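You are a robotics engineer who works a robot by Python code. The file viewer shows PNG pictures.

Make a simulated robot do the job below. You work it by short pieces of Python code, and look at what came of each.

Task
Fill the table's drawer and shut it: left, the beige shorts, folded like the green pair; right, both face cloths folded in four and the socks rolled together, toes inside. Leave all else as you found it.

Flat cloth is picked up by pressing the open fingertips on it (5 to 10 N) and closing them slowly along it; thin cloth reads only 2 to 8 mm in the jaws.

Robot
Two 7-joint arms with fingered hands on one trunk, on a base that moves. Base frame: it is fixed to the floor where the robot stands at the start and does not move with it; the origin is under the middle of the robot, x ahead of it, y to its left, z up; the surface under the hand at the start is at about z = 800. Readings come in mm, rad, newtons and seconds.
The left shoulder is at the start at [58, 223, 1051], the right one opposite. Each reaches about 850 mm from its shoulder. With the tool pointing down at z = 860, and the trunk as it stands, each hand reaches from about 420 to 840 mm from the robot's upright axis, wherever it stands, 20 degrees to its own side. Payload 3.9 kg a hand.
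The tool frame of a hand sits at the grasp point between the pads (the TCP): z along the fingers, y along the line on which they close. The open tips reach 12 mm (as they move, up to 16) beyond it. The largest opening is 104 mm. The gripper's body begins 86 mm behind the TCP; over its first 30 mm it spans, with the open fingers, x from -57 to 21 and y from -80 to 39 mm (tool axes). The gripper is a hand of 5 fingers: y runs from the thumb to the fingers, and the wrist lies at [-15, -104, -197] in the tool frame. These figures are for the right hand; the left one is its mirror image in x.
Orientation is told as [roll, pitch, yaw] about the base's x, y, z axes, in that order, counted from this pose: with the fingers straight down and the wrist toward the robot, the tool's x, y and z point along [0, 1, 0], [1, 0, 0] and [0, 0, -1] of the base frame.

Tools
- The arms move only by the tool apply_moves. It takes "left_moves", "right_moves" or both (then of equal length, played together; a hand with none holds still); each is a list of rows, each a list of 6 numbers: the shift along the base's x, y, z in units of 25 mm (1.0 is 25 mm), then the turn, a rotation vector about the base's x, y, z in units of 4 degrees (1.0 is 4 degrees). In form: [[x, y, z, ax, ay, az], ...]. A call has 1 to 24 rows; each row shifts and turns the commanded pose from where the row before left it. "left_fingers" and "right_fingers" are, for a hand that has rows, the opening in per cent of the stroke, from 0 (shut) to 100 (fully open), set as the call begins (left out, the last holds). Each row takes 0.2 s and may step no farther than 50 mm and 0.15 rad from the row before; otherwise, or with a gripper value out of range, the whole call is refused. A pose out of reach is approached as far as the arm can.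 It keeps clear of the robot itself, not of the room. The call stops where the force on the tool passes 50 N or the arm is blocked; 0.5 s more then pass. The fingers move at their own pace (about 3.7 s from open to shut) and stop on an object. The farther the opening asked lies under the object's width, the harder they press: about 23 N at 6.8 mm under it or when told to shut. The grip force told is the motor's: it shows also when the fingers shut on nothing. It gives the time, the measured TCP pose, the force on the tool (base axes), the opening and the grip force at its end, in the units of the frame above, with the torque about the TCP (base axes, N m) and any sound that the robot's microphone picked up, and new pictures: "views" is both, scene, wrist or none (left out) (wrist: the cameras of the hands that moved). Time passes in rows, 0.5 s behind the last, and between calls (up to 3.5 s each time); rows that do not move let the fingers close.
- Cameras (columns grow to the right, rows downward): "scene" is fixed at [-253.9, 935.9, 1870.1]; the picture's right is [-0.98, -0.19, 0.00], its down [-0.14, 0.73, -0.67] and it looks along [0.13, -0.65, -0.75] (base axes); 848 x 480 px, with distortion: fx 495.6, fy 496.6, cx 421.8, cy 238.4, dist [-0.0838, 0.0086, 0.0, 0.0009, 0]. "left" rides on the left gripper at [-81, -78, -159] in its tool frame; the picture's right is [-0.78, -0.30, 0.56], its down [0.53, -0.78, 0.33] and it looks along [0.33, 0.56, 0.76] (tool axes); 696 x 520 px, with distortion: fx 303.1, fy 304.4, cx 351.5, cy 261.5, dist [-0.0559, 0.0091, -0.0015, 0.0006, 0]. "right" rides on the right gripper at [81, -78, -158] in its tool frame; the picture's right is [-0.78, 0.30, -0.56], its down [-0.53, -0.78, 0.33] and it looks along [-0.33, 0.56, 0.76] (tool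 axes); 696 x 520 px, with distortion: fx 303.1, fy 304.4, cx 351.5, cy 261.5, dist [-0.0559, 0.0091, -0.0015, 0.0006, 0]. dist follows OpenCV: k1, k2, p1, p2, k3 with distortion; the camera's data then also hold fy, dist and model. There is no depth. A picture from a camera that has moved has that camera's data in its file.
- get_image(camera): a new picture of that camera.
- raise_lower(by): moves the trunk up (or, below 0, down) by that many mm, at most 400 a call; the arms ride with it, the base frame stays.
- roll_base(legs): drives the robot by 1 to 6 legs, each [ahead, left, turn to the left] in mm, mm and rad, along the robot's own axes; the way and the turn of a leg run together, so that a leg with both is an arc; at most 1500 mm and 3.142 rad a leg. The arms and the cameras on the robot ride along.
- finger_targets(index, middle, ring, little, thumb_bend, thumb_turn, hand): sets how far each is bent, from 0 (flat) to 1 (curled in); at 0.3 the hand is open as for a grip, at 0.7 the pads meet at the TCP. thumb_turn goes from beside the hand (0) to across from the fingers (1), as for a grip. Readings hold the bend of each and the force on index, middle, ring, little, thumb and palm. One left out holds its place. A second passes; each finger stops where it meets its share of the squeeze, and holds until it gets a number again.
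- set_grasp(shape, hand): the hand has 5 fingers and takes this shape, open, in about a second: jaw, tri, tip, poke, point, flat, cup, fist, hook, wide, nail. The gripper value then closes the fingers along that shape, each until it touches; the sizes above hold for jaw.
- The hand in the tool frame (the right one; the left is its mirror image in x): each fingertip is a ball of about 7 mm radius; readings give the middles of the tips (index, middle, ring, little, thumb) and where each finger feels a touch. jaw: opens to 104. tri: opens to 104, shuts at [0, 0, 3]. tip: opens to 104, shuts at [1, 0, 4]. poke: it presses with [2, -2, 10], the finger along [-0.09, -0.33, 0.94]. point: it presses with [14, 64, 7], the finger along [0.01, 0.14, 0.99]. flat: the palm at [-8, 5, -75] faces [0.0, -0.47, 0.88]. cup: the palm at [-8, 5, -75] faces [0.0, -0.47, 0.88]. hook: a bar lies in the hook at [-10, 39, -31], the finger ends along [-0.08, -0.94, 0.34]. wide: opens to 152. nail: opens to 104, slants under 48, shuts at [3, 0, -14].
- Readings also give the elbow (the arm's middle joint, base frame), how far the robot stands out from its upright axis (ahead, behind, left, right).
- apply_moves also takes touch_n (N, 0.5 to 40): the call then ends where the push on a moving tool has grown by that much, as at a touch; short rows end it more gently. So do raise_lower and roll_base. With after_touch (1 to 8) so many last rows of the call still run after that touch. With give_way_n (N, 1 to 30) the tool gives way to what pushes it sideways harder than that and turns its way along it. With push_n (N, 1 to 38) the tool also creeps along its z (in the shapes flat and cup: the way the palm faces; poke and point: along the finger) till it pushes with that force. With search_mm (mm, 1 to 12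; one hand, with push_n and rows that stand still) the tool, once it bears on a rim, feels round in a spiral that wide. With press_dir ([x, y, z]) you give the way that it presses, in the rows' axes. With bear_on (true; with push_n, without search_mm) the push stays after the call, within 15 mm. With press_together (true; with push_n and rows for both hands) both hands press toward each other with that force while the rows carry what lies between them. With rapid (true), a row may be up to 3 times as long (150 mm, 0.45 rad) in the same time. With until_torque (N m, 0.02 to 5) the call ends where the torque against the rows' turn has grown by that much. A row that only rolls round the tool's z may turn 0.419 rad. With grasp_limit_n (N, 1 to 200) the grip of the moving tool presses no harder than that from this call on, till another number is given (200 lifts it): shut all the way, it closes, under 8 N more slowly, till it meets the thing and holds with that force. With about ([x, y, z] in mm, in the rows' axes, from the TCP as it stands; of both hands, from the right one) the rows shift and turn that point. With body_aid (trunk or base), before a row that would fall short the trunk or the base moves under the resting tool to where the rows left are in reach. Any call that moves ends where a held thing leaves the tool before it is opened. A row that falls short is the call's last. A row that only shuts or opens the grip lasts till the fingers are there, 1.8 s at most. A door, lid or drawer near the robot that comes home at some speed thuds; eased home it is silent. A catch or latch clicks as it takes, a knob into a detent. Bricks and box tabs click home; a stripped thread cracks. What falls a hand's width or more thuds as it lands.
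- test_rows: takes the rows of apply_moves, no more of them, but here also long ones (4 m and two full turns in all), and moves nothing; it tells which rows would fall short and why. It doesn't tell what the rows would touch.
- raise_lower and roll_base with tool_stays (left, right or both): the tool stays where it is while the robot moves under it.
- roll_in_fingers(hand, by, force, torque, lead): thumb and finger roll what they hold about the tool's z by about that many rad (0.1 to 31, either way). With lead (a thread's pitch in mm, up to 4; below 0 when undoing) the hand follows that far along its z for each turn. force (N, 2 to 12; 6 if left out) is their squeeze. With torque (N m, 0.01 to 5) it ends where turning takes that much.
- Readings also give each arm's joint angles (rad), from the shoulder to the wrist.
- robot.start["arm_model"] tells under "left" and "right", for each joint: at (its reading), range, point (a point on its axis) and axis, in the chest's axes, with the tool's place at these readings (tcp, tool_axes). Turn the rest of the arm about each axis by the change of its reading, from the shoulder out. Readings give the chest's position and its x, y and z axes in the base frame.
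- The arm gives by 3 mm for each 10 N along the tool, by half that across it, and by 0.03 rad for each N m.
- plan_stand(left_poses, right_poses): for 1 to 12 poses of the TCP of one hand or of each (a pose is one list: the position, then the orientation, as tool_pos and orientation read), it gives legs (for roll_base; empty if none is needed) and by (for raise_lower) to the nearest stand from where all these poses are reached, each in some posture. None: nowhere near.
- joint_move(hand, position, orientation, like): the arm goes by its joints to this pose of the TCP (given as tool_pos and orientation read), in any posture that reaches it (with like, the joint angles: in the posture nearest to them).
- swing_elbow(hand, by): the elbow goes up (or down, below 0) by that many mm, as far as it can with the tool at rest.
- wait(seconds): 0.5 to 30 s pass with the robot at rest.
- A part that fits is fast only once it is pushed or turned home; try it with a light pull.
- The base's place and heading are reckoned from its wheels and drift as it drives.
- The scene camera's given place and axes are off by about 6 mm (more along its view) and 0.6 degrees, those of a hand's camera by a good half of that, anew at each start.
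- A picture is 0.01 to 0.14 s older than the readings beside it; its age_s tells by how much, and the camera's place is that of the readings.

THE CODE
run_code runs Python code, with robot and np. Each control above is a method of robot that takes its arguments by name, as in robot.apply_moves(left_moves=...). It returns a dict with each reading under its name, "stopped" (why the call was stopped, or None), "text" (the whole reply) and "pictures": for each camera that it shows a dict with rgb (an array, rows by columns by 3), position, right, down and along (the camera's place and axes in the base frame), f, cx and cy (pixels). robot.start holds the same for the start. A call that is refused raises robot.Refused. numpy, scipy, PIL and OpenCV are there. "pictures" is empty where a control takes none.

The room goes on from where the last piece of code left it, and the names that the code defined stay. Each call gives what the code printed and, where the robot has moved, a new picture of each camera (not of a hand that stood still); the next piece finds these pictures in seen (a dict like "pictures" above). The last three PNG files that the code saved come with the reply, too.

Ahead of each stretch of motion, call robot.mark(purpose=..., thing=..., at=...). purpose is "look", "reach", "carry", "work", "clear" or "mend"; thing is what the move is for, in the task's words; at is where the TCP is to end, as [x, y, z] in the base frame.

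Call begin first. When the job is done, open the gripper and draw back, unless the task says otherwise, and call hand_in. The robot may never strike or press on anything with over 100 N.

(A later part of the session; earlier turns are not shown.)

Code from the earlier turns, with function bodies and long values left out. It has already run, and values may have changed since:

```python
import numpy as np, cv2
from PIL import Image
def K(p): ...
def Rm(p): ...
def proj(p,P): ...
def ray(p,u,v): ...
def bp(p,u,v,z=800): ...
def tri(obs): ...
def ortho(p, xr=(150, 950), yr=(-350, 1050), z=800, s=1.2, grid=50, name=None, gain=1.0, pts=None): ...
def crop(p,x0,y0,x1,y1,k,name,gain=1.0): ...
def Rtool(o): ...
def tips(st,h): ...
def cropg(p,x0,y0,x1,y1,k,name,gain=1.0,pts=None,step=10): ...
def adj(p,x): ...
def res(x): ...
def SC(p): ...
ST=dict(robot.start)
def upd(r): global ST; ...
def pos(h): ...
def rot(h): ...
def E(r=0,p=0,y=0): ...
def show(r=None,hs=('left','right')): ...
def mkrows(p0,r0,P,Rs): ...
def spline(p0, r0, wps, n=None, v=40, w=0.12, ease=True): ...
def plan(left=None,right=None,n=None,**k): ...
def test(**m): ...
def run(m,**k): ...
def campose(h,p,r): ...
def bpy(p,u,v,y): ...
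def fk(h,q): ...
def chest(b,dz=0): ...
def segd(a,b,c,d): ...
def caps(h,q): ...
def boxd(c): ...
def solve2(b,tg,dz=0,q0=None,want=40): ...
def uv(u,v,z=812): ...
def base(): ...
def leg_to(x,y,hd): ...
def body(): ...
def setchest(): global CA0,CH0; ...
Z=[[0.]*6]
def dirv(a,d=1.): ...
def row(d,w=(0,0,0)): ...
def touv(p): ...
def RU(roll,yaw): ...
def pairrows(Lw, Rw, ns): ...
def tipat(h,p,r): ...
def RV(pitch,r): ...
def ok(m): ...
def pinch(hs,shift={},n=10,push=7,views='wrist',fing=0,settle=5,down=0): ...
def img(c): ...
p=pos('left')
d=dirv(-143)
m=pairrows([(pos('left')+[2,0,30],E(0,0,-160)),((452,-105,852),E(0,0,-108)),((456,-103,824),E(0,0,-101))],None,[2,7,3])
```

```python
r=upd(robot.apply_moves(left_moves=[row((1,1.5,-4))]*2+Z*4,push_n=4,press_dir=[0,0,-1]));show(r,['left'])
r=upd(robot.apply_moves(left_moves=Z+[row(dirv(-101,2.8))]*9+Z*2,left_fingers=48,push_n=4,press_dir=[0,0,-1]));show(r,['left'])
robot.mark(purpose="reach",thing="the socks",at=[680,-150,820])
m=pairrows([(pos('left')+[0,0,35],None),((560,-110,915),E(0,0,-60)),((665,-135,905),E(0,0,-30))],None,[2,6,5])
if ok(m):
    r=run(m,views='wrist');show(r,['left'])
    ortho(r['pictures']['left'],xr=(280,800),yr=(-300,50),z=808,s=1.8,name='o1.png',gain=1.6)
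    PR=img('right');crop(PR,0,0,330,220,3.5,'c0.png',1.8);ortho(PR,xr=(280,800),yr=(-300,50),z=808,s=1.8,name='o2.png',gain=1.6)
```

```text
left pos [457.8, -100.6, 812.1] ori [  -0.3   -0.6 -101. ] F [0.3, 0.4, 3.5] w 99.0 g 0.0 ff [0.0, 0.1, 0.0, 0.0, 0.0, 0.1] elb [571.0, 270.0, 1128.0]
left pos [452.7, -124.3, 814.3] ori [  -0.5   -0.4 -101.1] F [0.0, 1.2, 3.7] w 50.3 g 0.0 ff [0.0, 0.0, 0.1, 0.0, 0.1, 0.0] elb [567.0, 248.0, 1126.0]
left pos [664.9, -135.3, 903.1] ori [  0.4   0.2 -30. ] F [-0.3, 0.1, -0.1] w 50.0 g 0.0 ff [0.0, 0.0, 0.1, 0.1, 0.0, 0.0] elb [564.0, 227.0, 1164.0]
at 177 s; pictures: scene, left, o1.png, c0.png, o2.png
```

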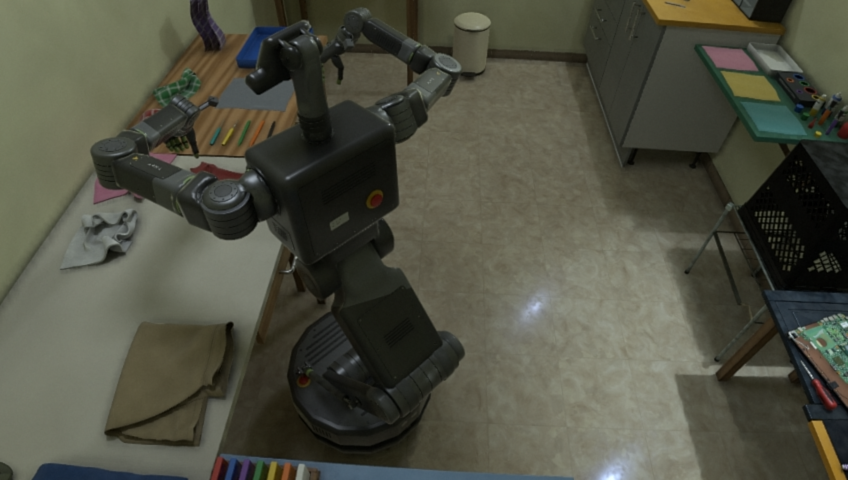

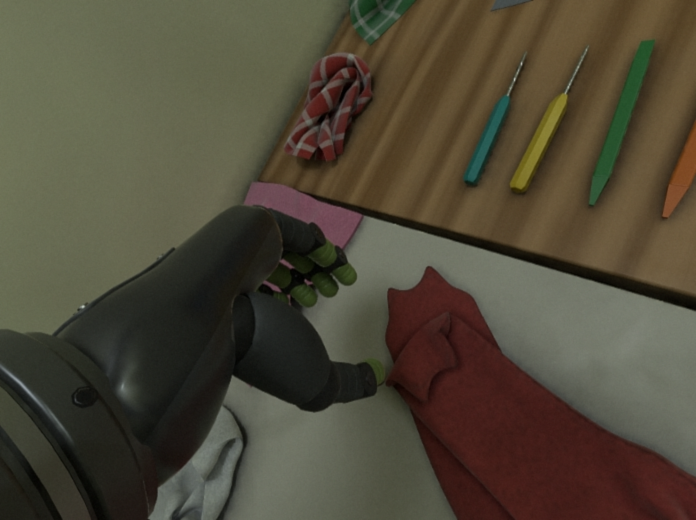

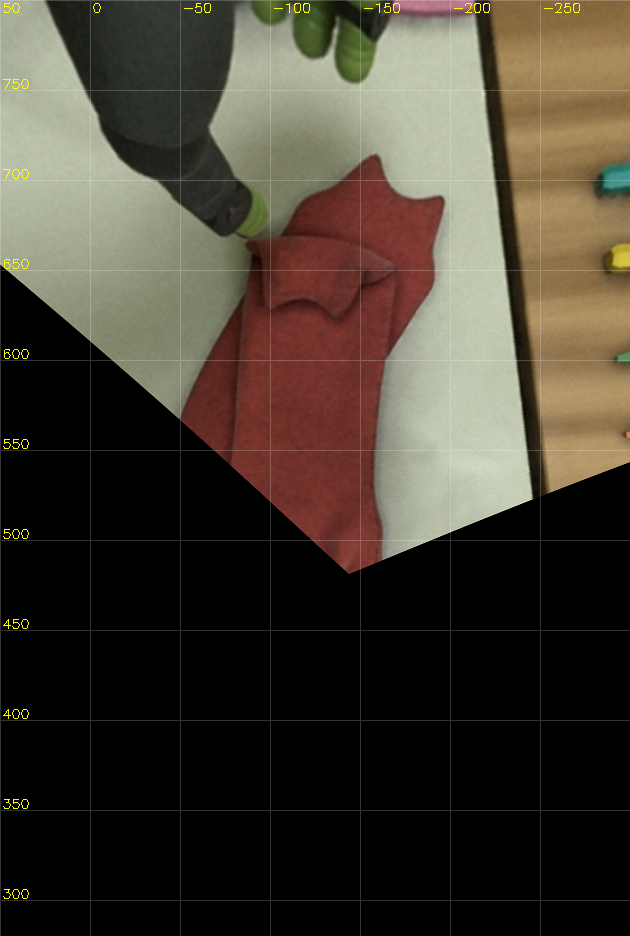

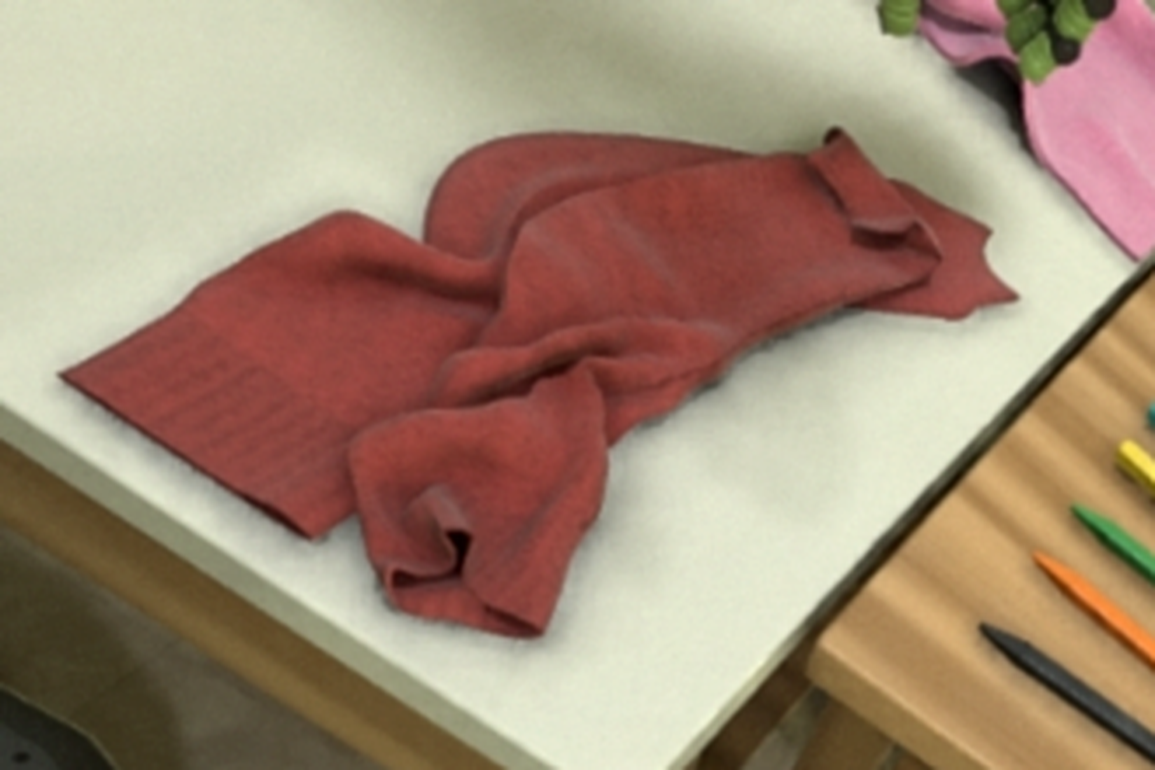

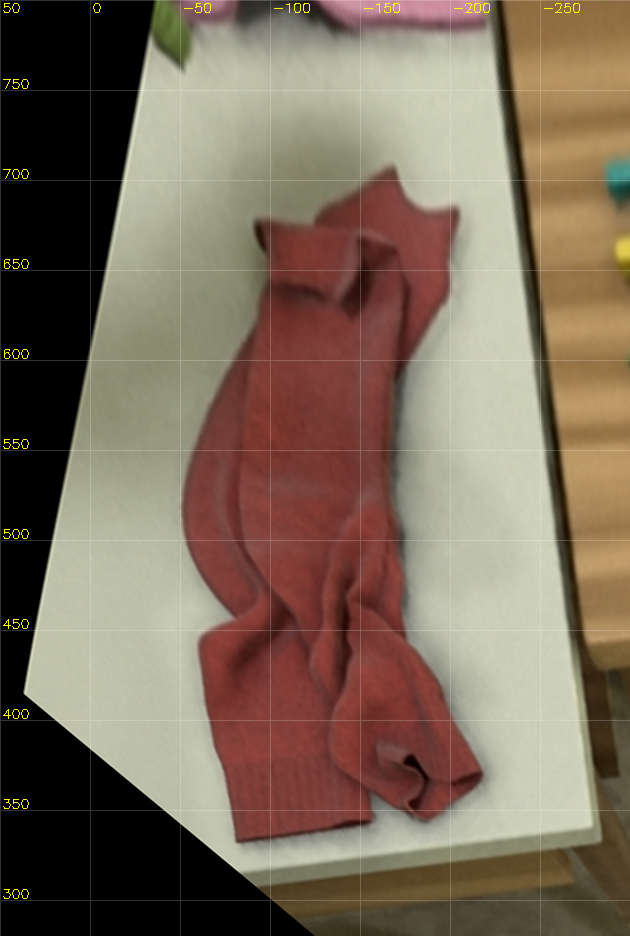

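```python
m=plan(left=[((654,-151,850),E(0,0,-24)),((652,-152,823),E(0,0,-24))],n=5)
r=run(m,left_fingers=66);show(r,['left'])
robot.mark(purpose="work",thing="the socks",at=[627,-141,815])
r=pinch(['left'],{'left':dirv(156,28)},n=12,push=5,settle=4)
PR=img('right');crop(PR,60,0,330,180,4,'c0.png',1.8);crop(r['pictures']['left'],250,200,560,520,3,'c1.png',2)
```

```text
left pos [652.1, -152.5, 822.8] ori [  0.1   0.1 -24. ] F [0.1, 0.0, -0.1] w 70.7 g 0.1 ff [0.1, 0.0, 0.0, 0.0, 0.0, 0.0] elb [549.0, 192.0, 1119.0]
left pos [652.4, -152.5, 815.0] ori [  0.    0.1 -24. ] F [0.0, 0.4, 0.9] w 70.7 g 0.1 ff [0.1, 0.0, 0.0, 0.1, 0.0, 0.0] elb [548.0, 191.0, 1114.0]
left pos [628.3, -142.0, 815.1] ori [  0.   -0.1 -24. ] F [1.3, -0.4, 5.1] w 0.0 g 22.7 ff [0.0, 0.0, 0.0, 0.1, 0.1, 0.0] elb [552.0, 202.0, 1113.9]
at 185 s; pictures: scene, left, c0.png, c1.png
```

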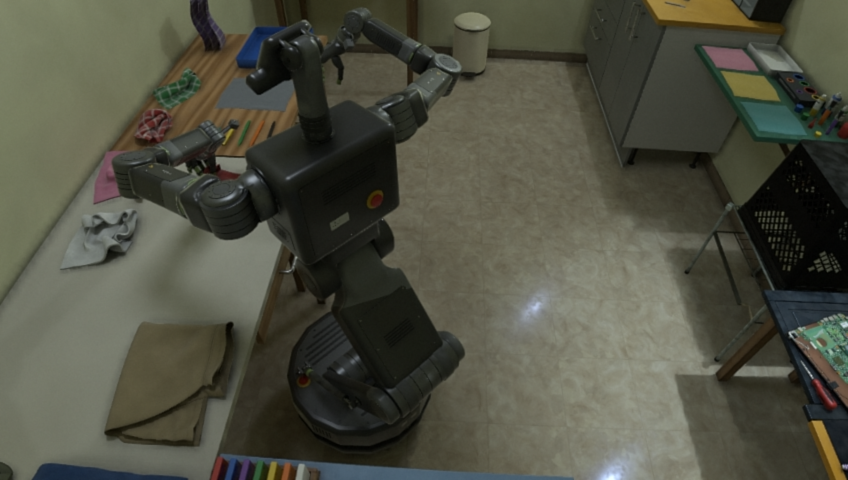

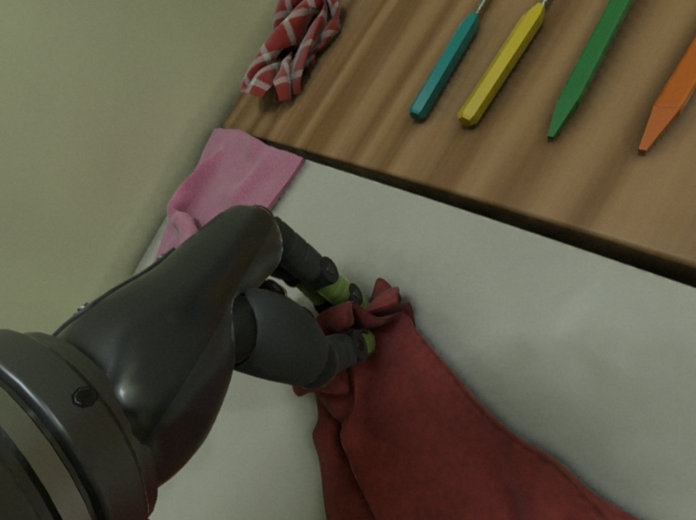

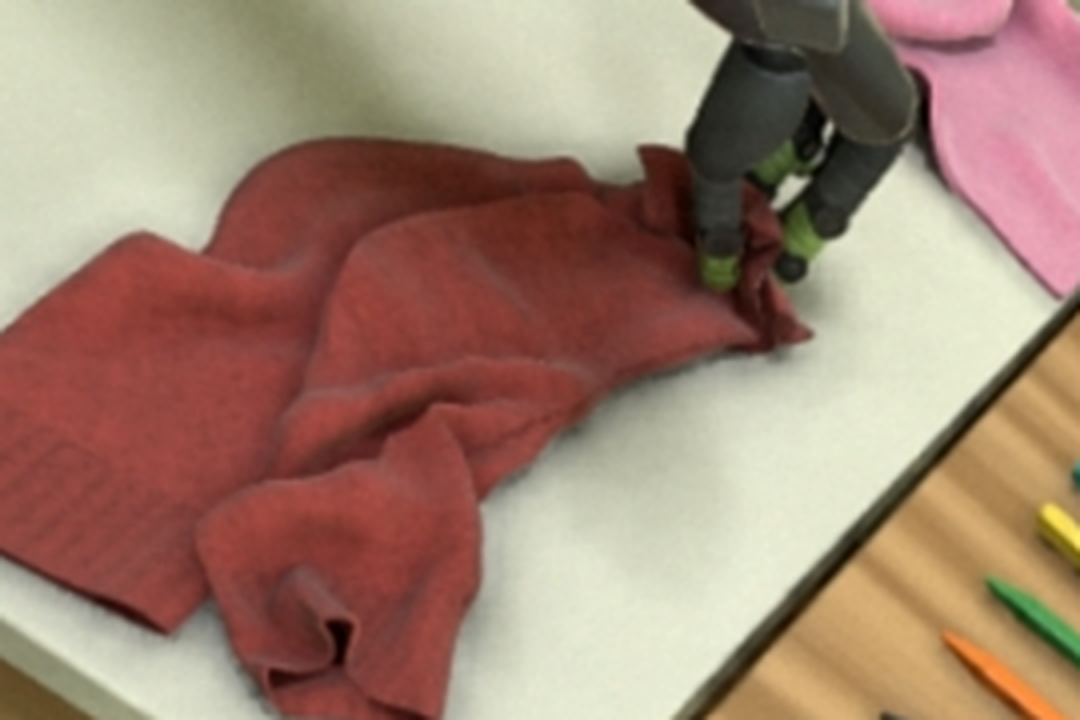

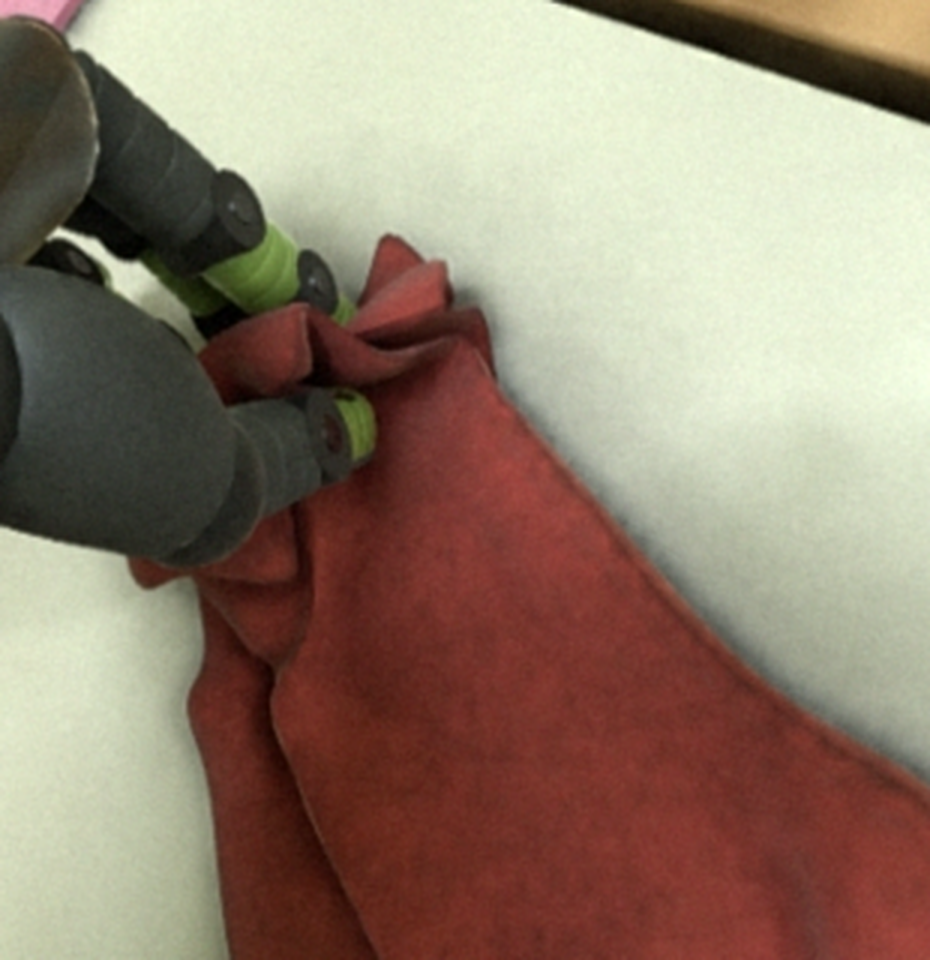

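```python
robot.mark(purpose="work",thing="the socks",at=[668,-100,828])
m=pairrows([((650,-140,828),E(0,0,-20)),((725,-112,830),E(0,0,-14))],None,[2,7])
if ok(m):
    r=run(m,views='wrist');show(r,['left'])
    PR=img('right');crop(PR,0,0,330,220,3.5,'c0.png',1.8);ortho(PR,xr=(330,800),yr=(-270,50),z=808,s=1.8,name='o2.png',gain=1.6)
```

```text
left pos [723.9, -110.9, 827.1] ori [ -0.2   0.1 -14. ] F [-0.5, -0.1, -0.5] w 0.0 g 23.2 ff [0.0, 0.0, 0.1, 0.0, 0.0, 0.0] elb [557.0, 212.0, 1117.0]
at 187 s; pictures: scene, left, c0.png, o2.png
```

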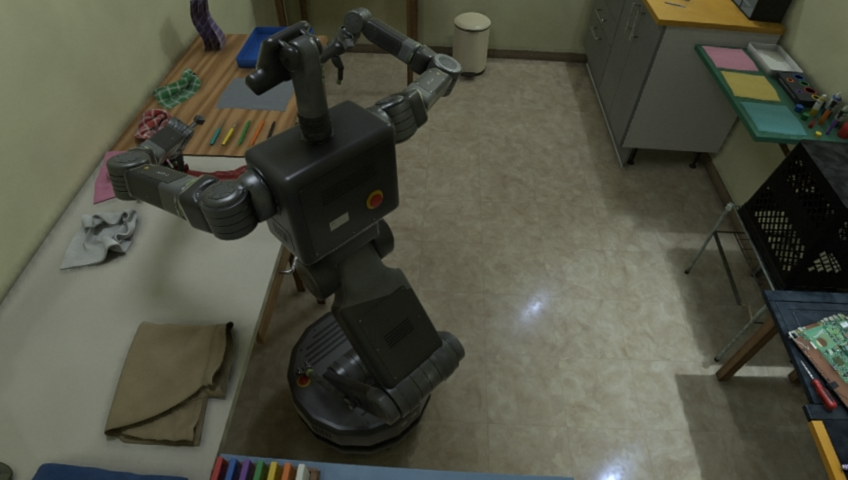

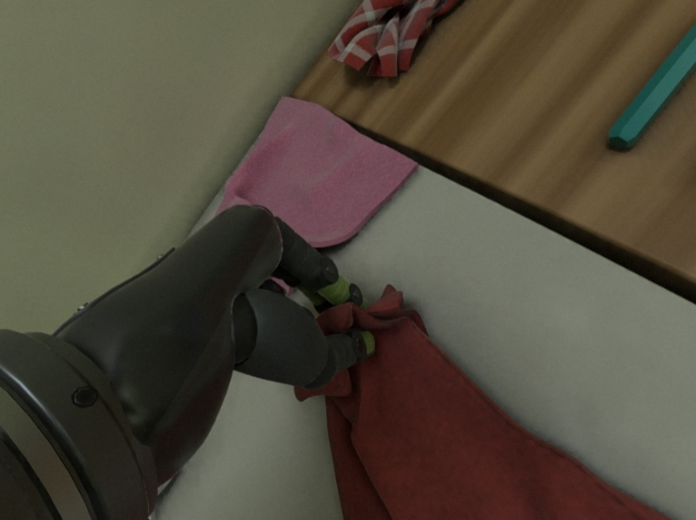

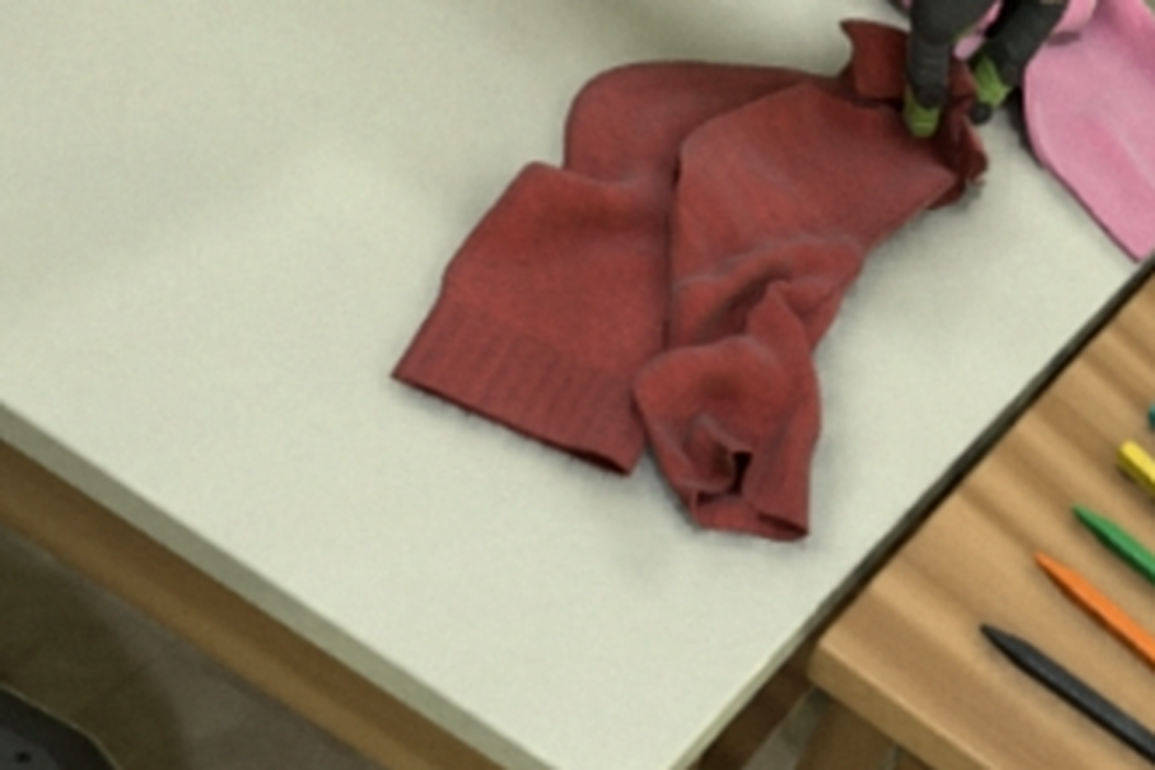

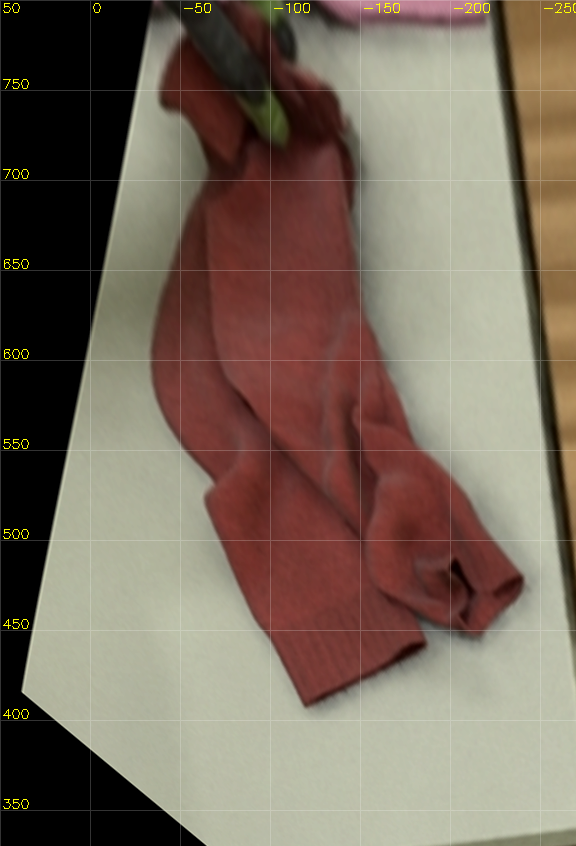

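```python
robot.mark(purpose="reach",thing="the socks",at=[484,-200,815])
m=plan(right=[((465,-218,880),E(0,0,38)),((483,-200,835),E(0,0,40))],v=35)
if ok(m):
    r=run(m,right_fingers=38,views='wrist');show(r,['right'])
    ortho(r['pictures']['right'],xr=(380,700),yr=(-270,0),z=808,s=2.8,name='o2.png',gain=1.8,pts=tips(ST,'right'))
```

```text
right pos [483.1, -200.4, 835.0] ori [-0.3  0.  40. ] F [0.3, 1.1, 0.1] w 39.1 g 0.1 ff [0.0, 0.1, 0.1, 0.0, 0.0, 0.0] elb [111.0, -313.0, 1006.0]
at 191 s; pictures: scene, right, o2.png
```

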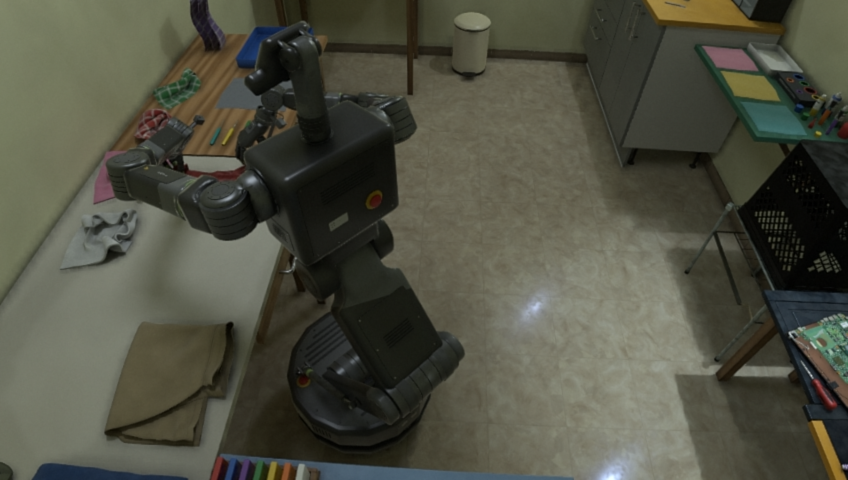

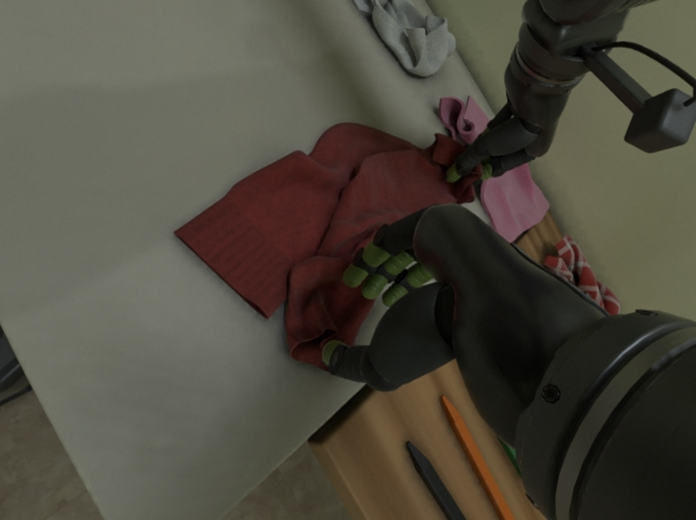

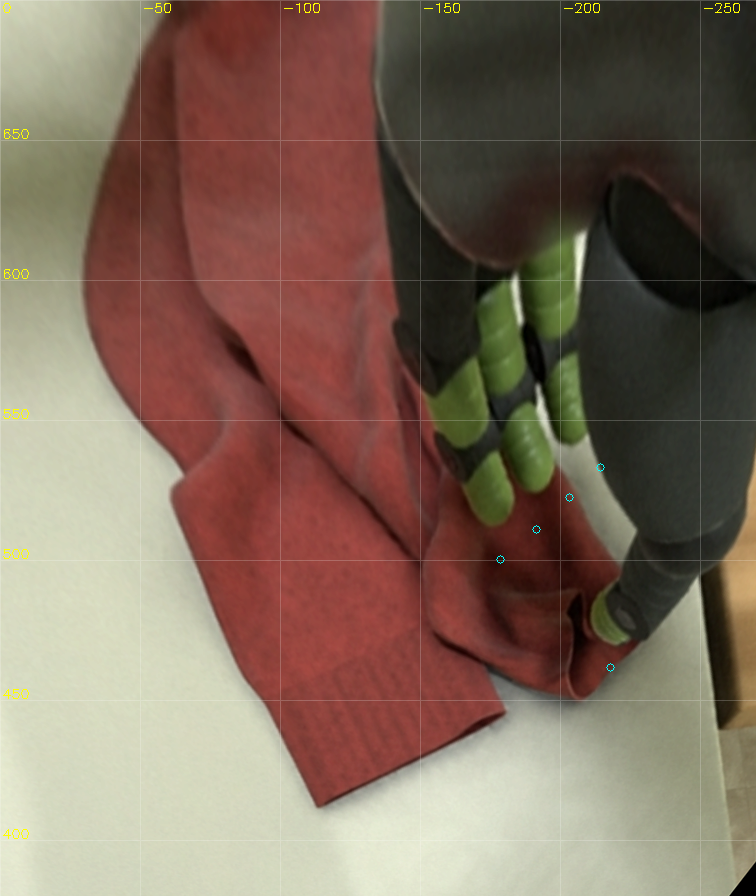

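```python
r=run(plan(right=[((481,-203,814),E(0,0,40))],n=3),touch_n=4);show(r,['right'])
r=upd(robot.apply_moves(right_moves=Z*9,right_fingers=0));show(r,['right'])
robot.mark(purpose="work",thing="the socks",at=[448,-135,826])
m=pairrows(None,[((480,-200,850),E(0,0,38)),((475,-115,880),E(0,0,28)),((450,-128,845),E(0,0,26))],[2,5,3])
r=run(m,views='wrist');show(r)
ortho(r['pictures']['right'],xr=(380,750),yr=(-270,0),z=808,s=2.5,name='o2.png',gain=1.8)
PL=img('left');Image.fromarray(np.clip(PL['rgb']*1.7,0,255).astype(np.uint8)).save('c1.png')
```

```text
right pos [481.6, -203.0, 814.4] ori [ 0.3 -0.2 40. ] F [0.6, 0.2, 0.9] w 39.1 g 0.1 ff [0.1, 0.0, 0.1, 0.0, 0.0, 0.0] elb [108.0, -309.0, 997.0]
right pos [481.0, -202.7, 814.9] ori [ 0.2 -0.2 40.1] F [-0.4, 0.3, 1.5] w 0.0 g 22.8 ff [0.1, 0.1, 0.0, 0.1, 0.1, 0.0] elb [108.0, -310.0, 997.0]
left pos [724.0, -110.9, 827.0] ori [ -0.2   0.1 -13.9] F [-0.4, -0.1, -0.3] w 0.0 g 23.3 ff [0.0, 0.1, 0.0, 0.0, 0.0, 0.1] elb [556.0, 212.0, 1117.0]
right pos [449.7, -127.9, 844.8] ori [ 0.   0.1 26. ] F [0.5, -0.1, 0.2] w 0.0 g 22.8 ff [0.1, 0.0, 0.0, 0.0, 0.1, 0.0] elb [91.0, -314.0, 994.0]
at 198 s; pictures: scene, right, o2.png, c1.png
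```

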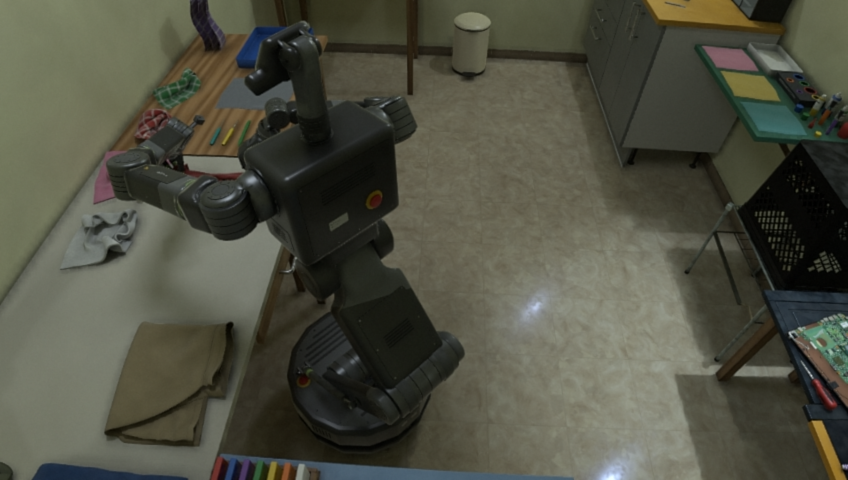

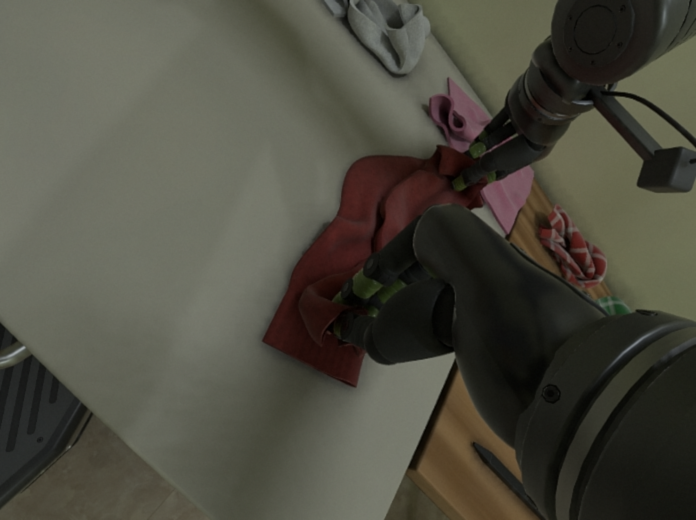

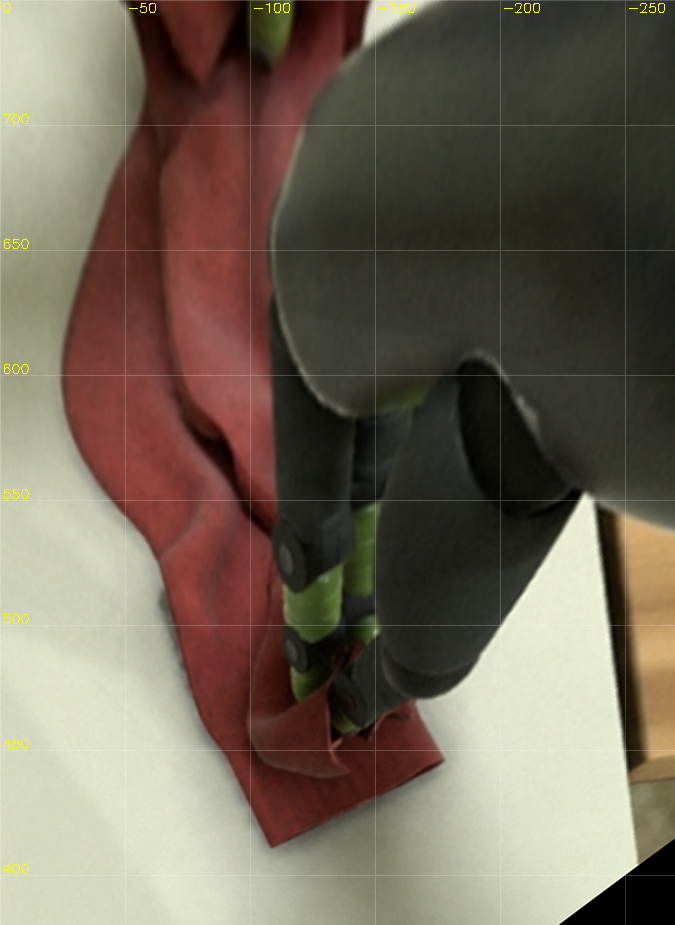

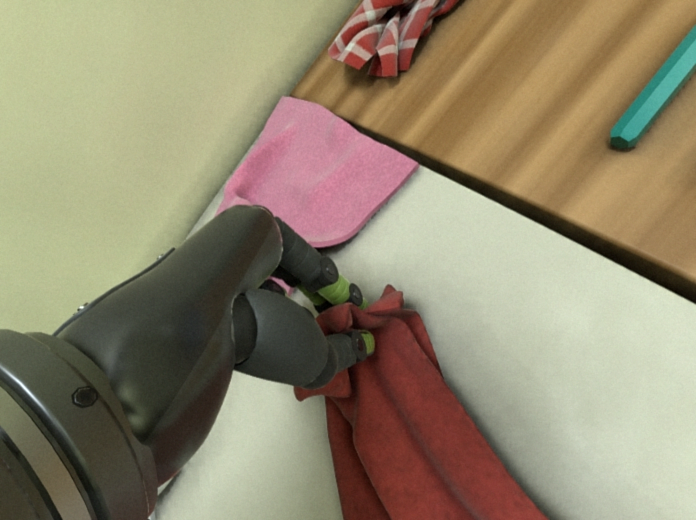

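```python
r=run(plan(right=[((449,-134,824),E(0,0,26))],n=2))
robot.mark(purpose="clear",thing="the socks",at=[470,-320,935])
p=pos('right')
m=pairrows(None,[(p,None),(p+[0,0,45],None),((470,-320,935),E(0,0,50))],[4,3,7])
if ok(m): r=run(m,right_fingers=35);show(r,['right'])
robot.mark(purpose="work",thing="the socks",at=[650,-95,830])
m=pairrows([((715,-108,860),E(0,-12,-12)),((678,-100,862),E(0,-28,-10)),((645,-95,832),E(0,-36,-8))],None,[3,3,3])
if ok(m):
    r=run(m,views='wrist',touch_n=6);show(r,['left'])
    PR=img('right');crop(PR,100,0,450,300,3,'c0.png',1.8)
```

```text
right pos [469.7, -319.8, 935.7] ori [ 0.  -0.3 49.9] F [0.2, -0.1, -0.8] w 37.8 g 0.1 ff [0.0, 0.0, 0.0, 0.1, 0.1, 0.1] elb [124.0, -336.0, 1070.0]
left pos [644.5, -95.5, 832.7] ori [  0.3 -36.   -8.3] F [-0.1, -0.1, 0.1] w 0.0 g 22.9 ff [0.0, 0.0, 0.0, 0.0, 0.0, 0.0] elb [543.0, 192.0, 1086.0]
at 212 s; pictures: scene, right, left, c0.png
```

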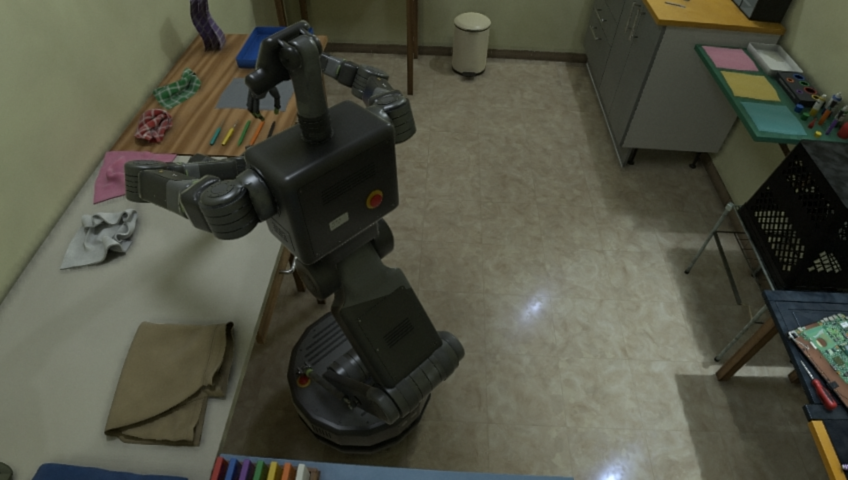

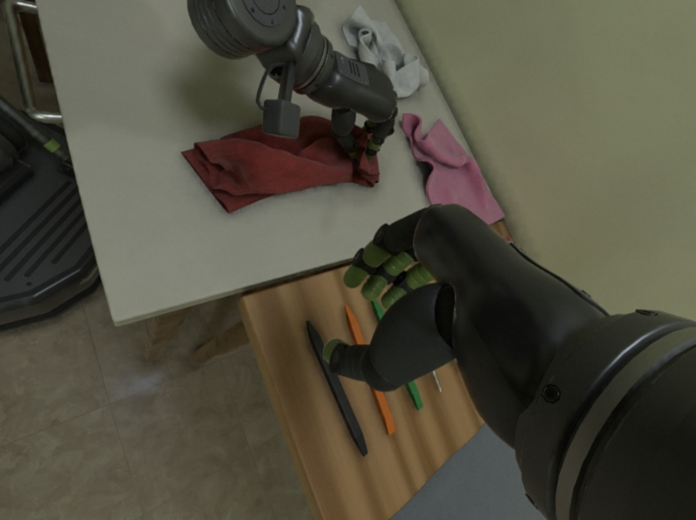

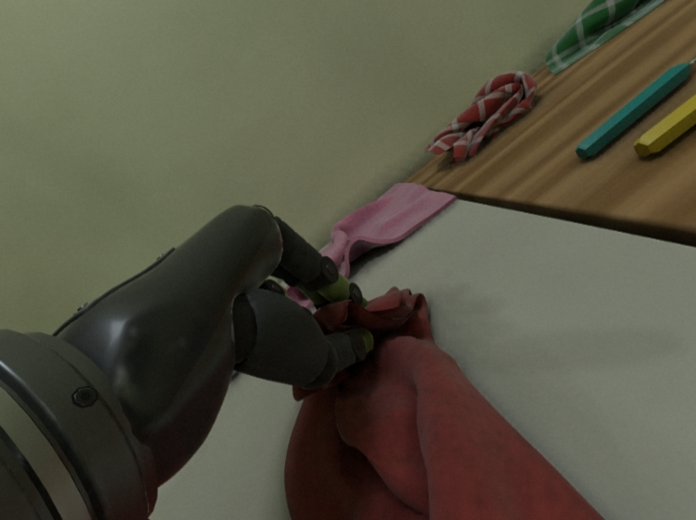

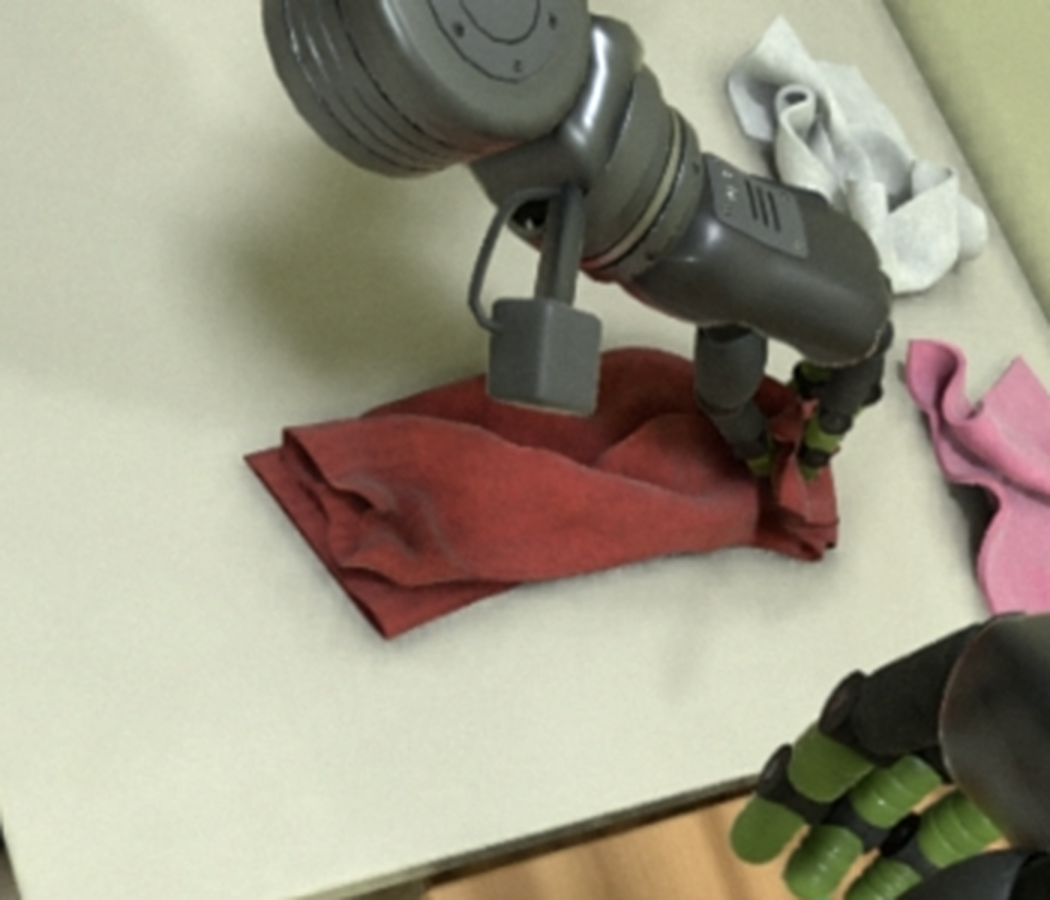

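```python
robot.mark(purpose="work",thing="the socks",at=[575,-88,838])
m=pairrows([((643,-95,836),E(0,-22,-8)),((630,-93,838),E(0,0,-8)),((580,-87,840),E(0,15,-6)),((575,-87,880),E(0,10,-6))],None,[4,4,6,2])
if ok(m):
    r=run(m,left_fingers=55,views='wrist');show(r,['left'])
    PR=img('right');crop(PR,160,60,440,260,4,'c0.png',1.9)
```

```text
left pos [574.3, -86.5, 879.8] ori [ 0.   9.8 -5.9] F [0.2, 0.1, -0.3] w 57.4 g 0.0 ff [0.0, 0.0, 0.0, 0.0, 0.0, 0.0] elb [564.0, 232.0, 1136.0]
at 216 s; pictures: scene, left, c0.png
```

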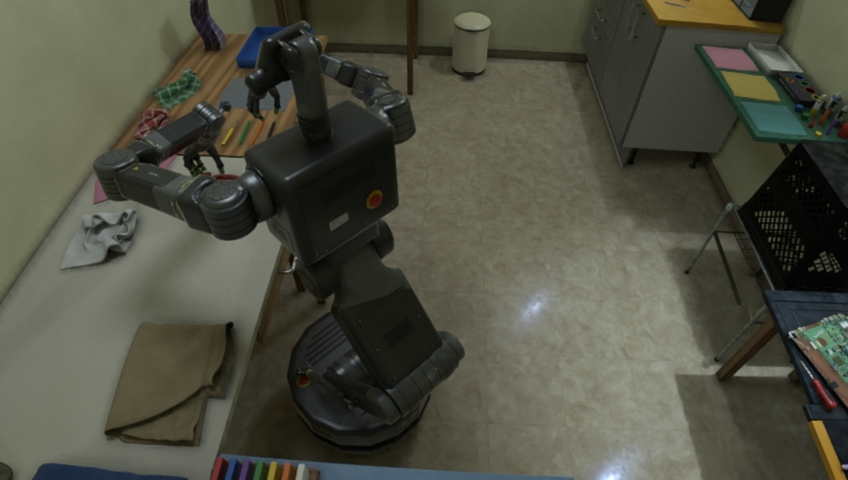

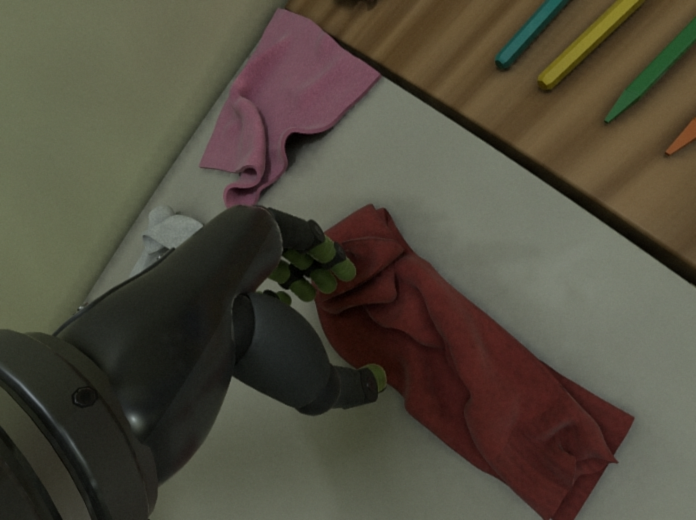

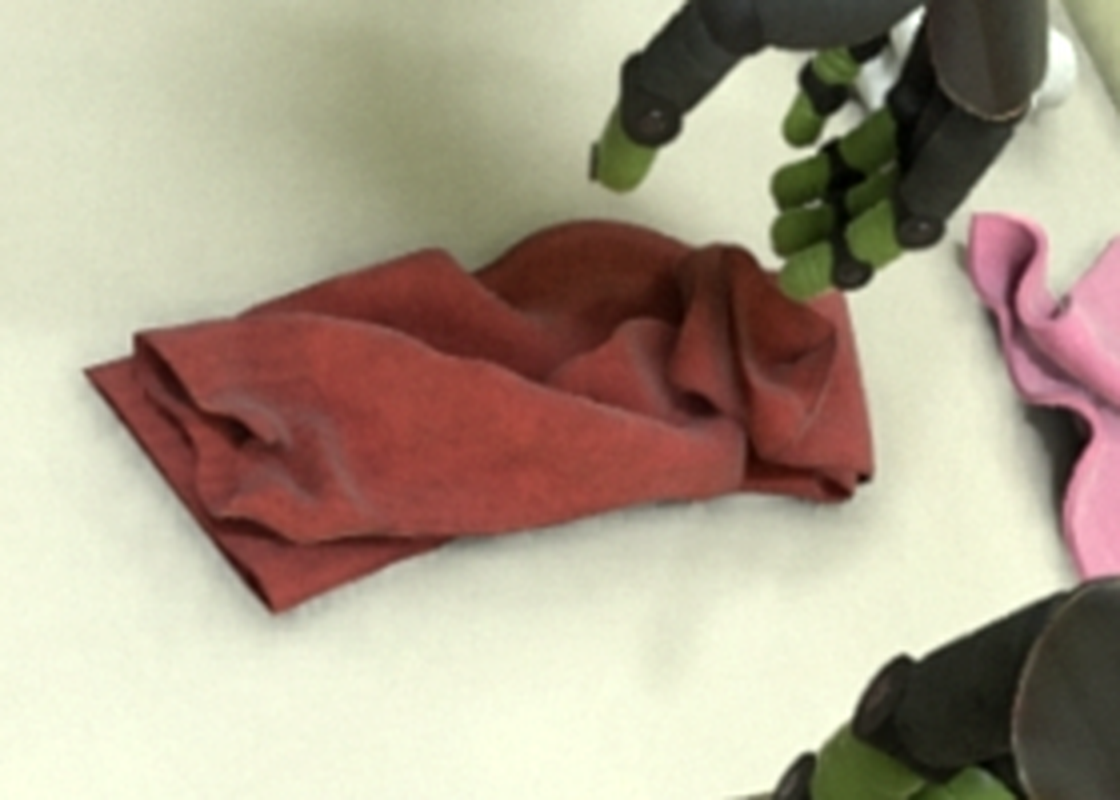

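```python
PL=seen['left']
cropg(PL,300,180,520,400,5,'c1.png',2.2,step=20)
cropg(PR,300,100,400,200,10,'c0.png',2.2,step=10)
ortho(PL,xr=(380,750),yr=(-230,20),z=812,s=2.8,name='o1.png',gain=2)
print(tri([(PR,378,178),(PL,372,205)]),tri([(PR,229,213),(PL,634,418)]))
```

```text
(array([ 672.02735901, -129.00134768,  816.80802106]), [1.660841377221211, 1.6608413772214068]) (array([ 448.56395691, -181.4573584 ,  810.2917773 ]), [3.898104927111849, 3.8981049271117816])
at 216 s; pictures: c1.png, c0.png, o1.png
```

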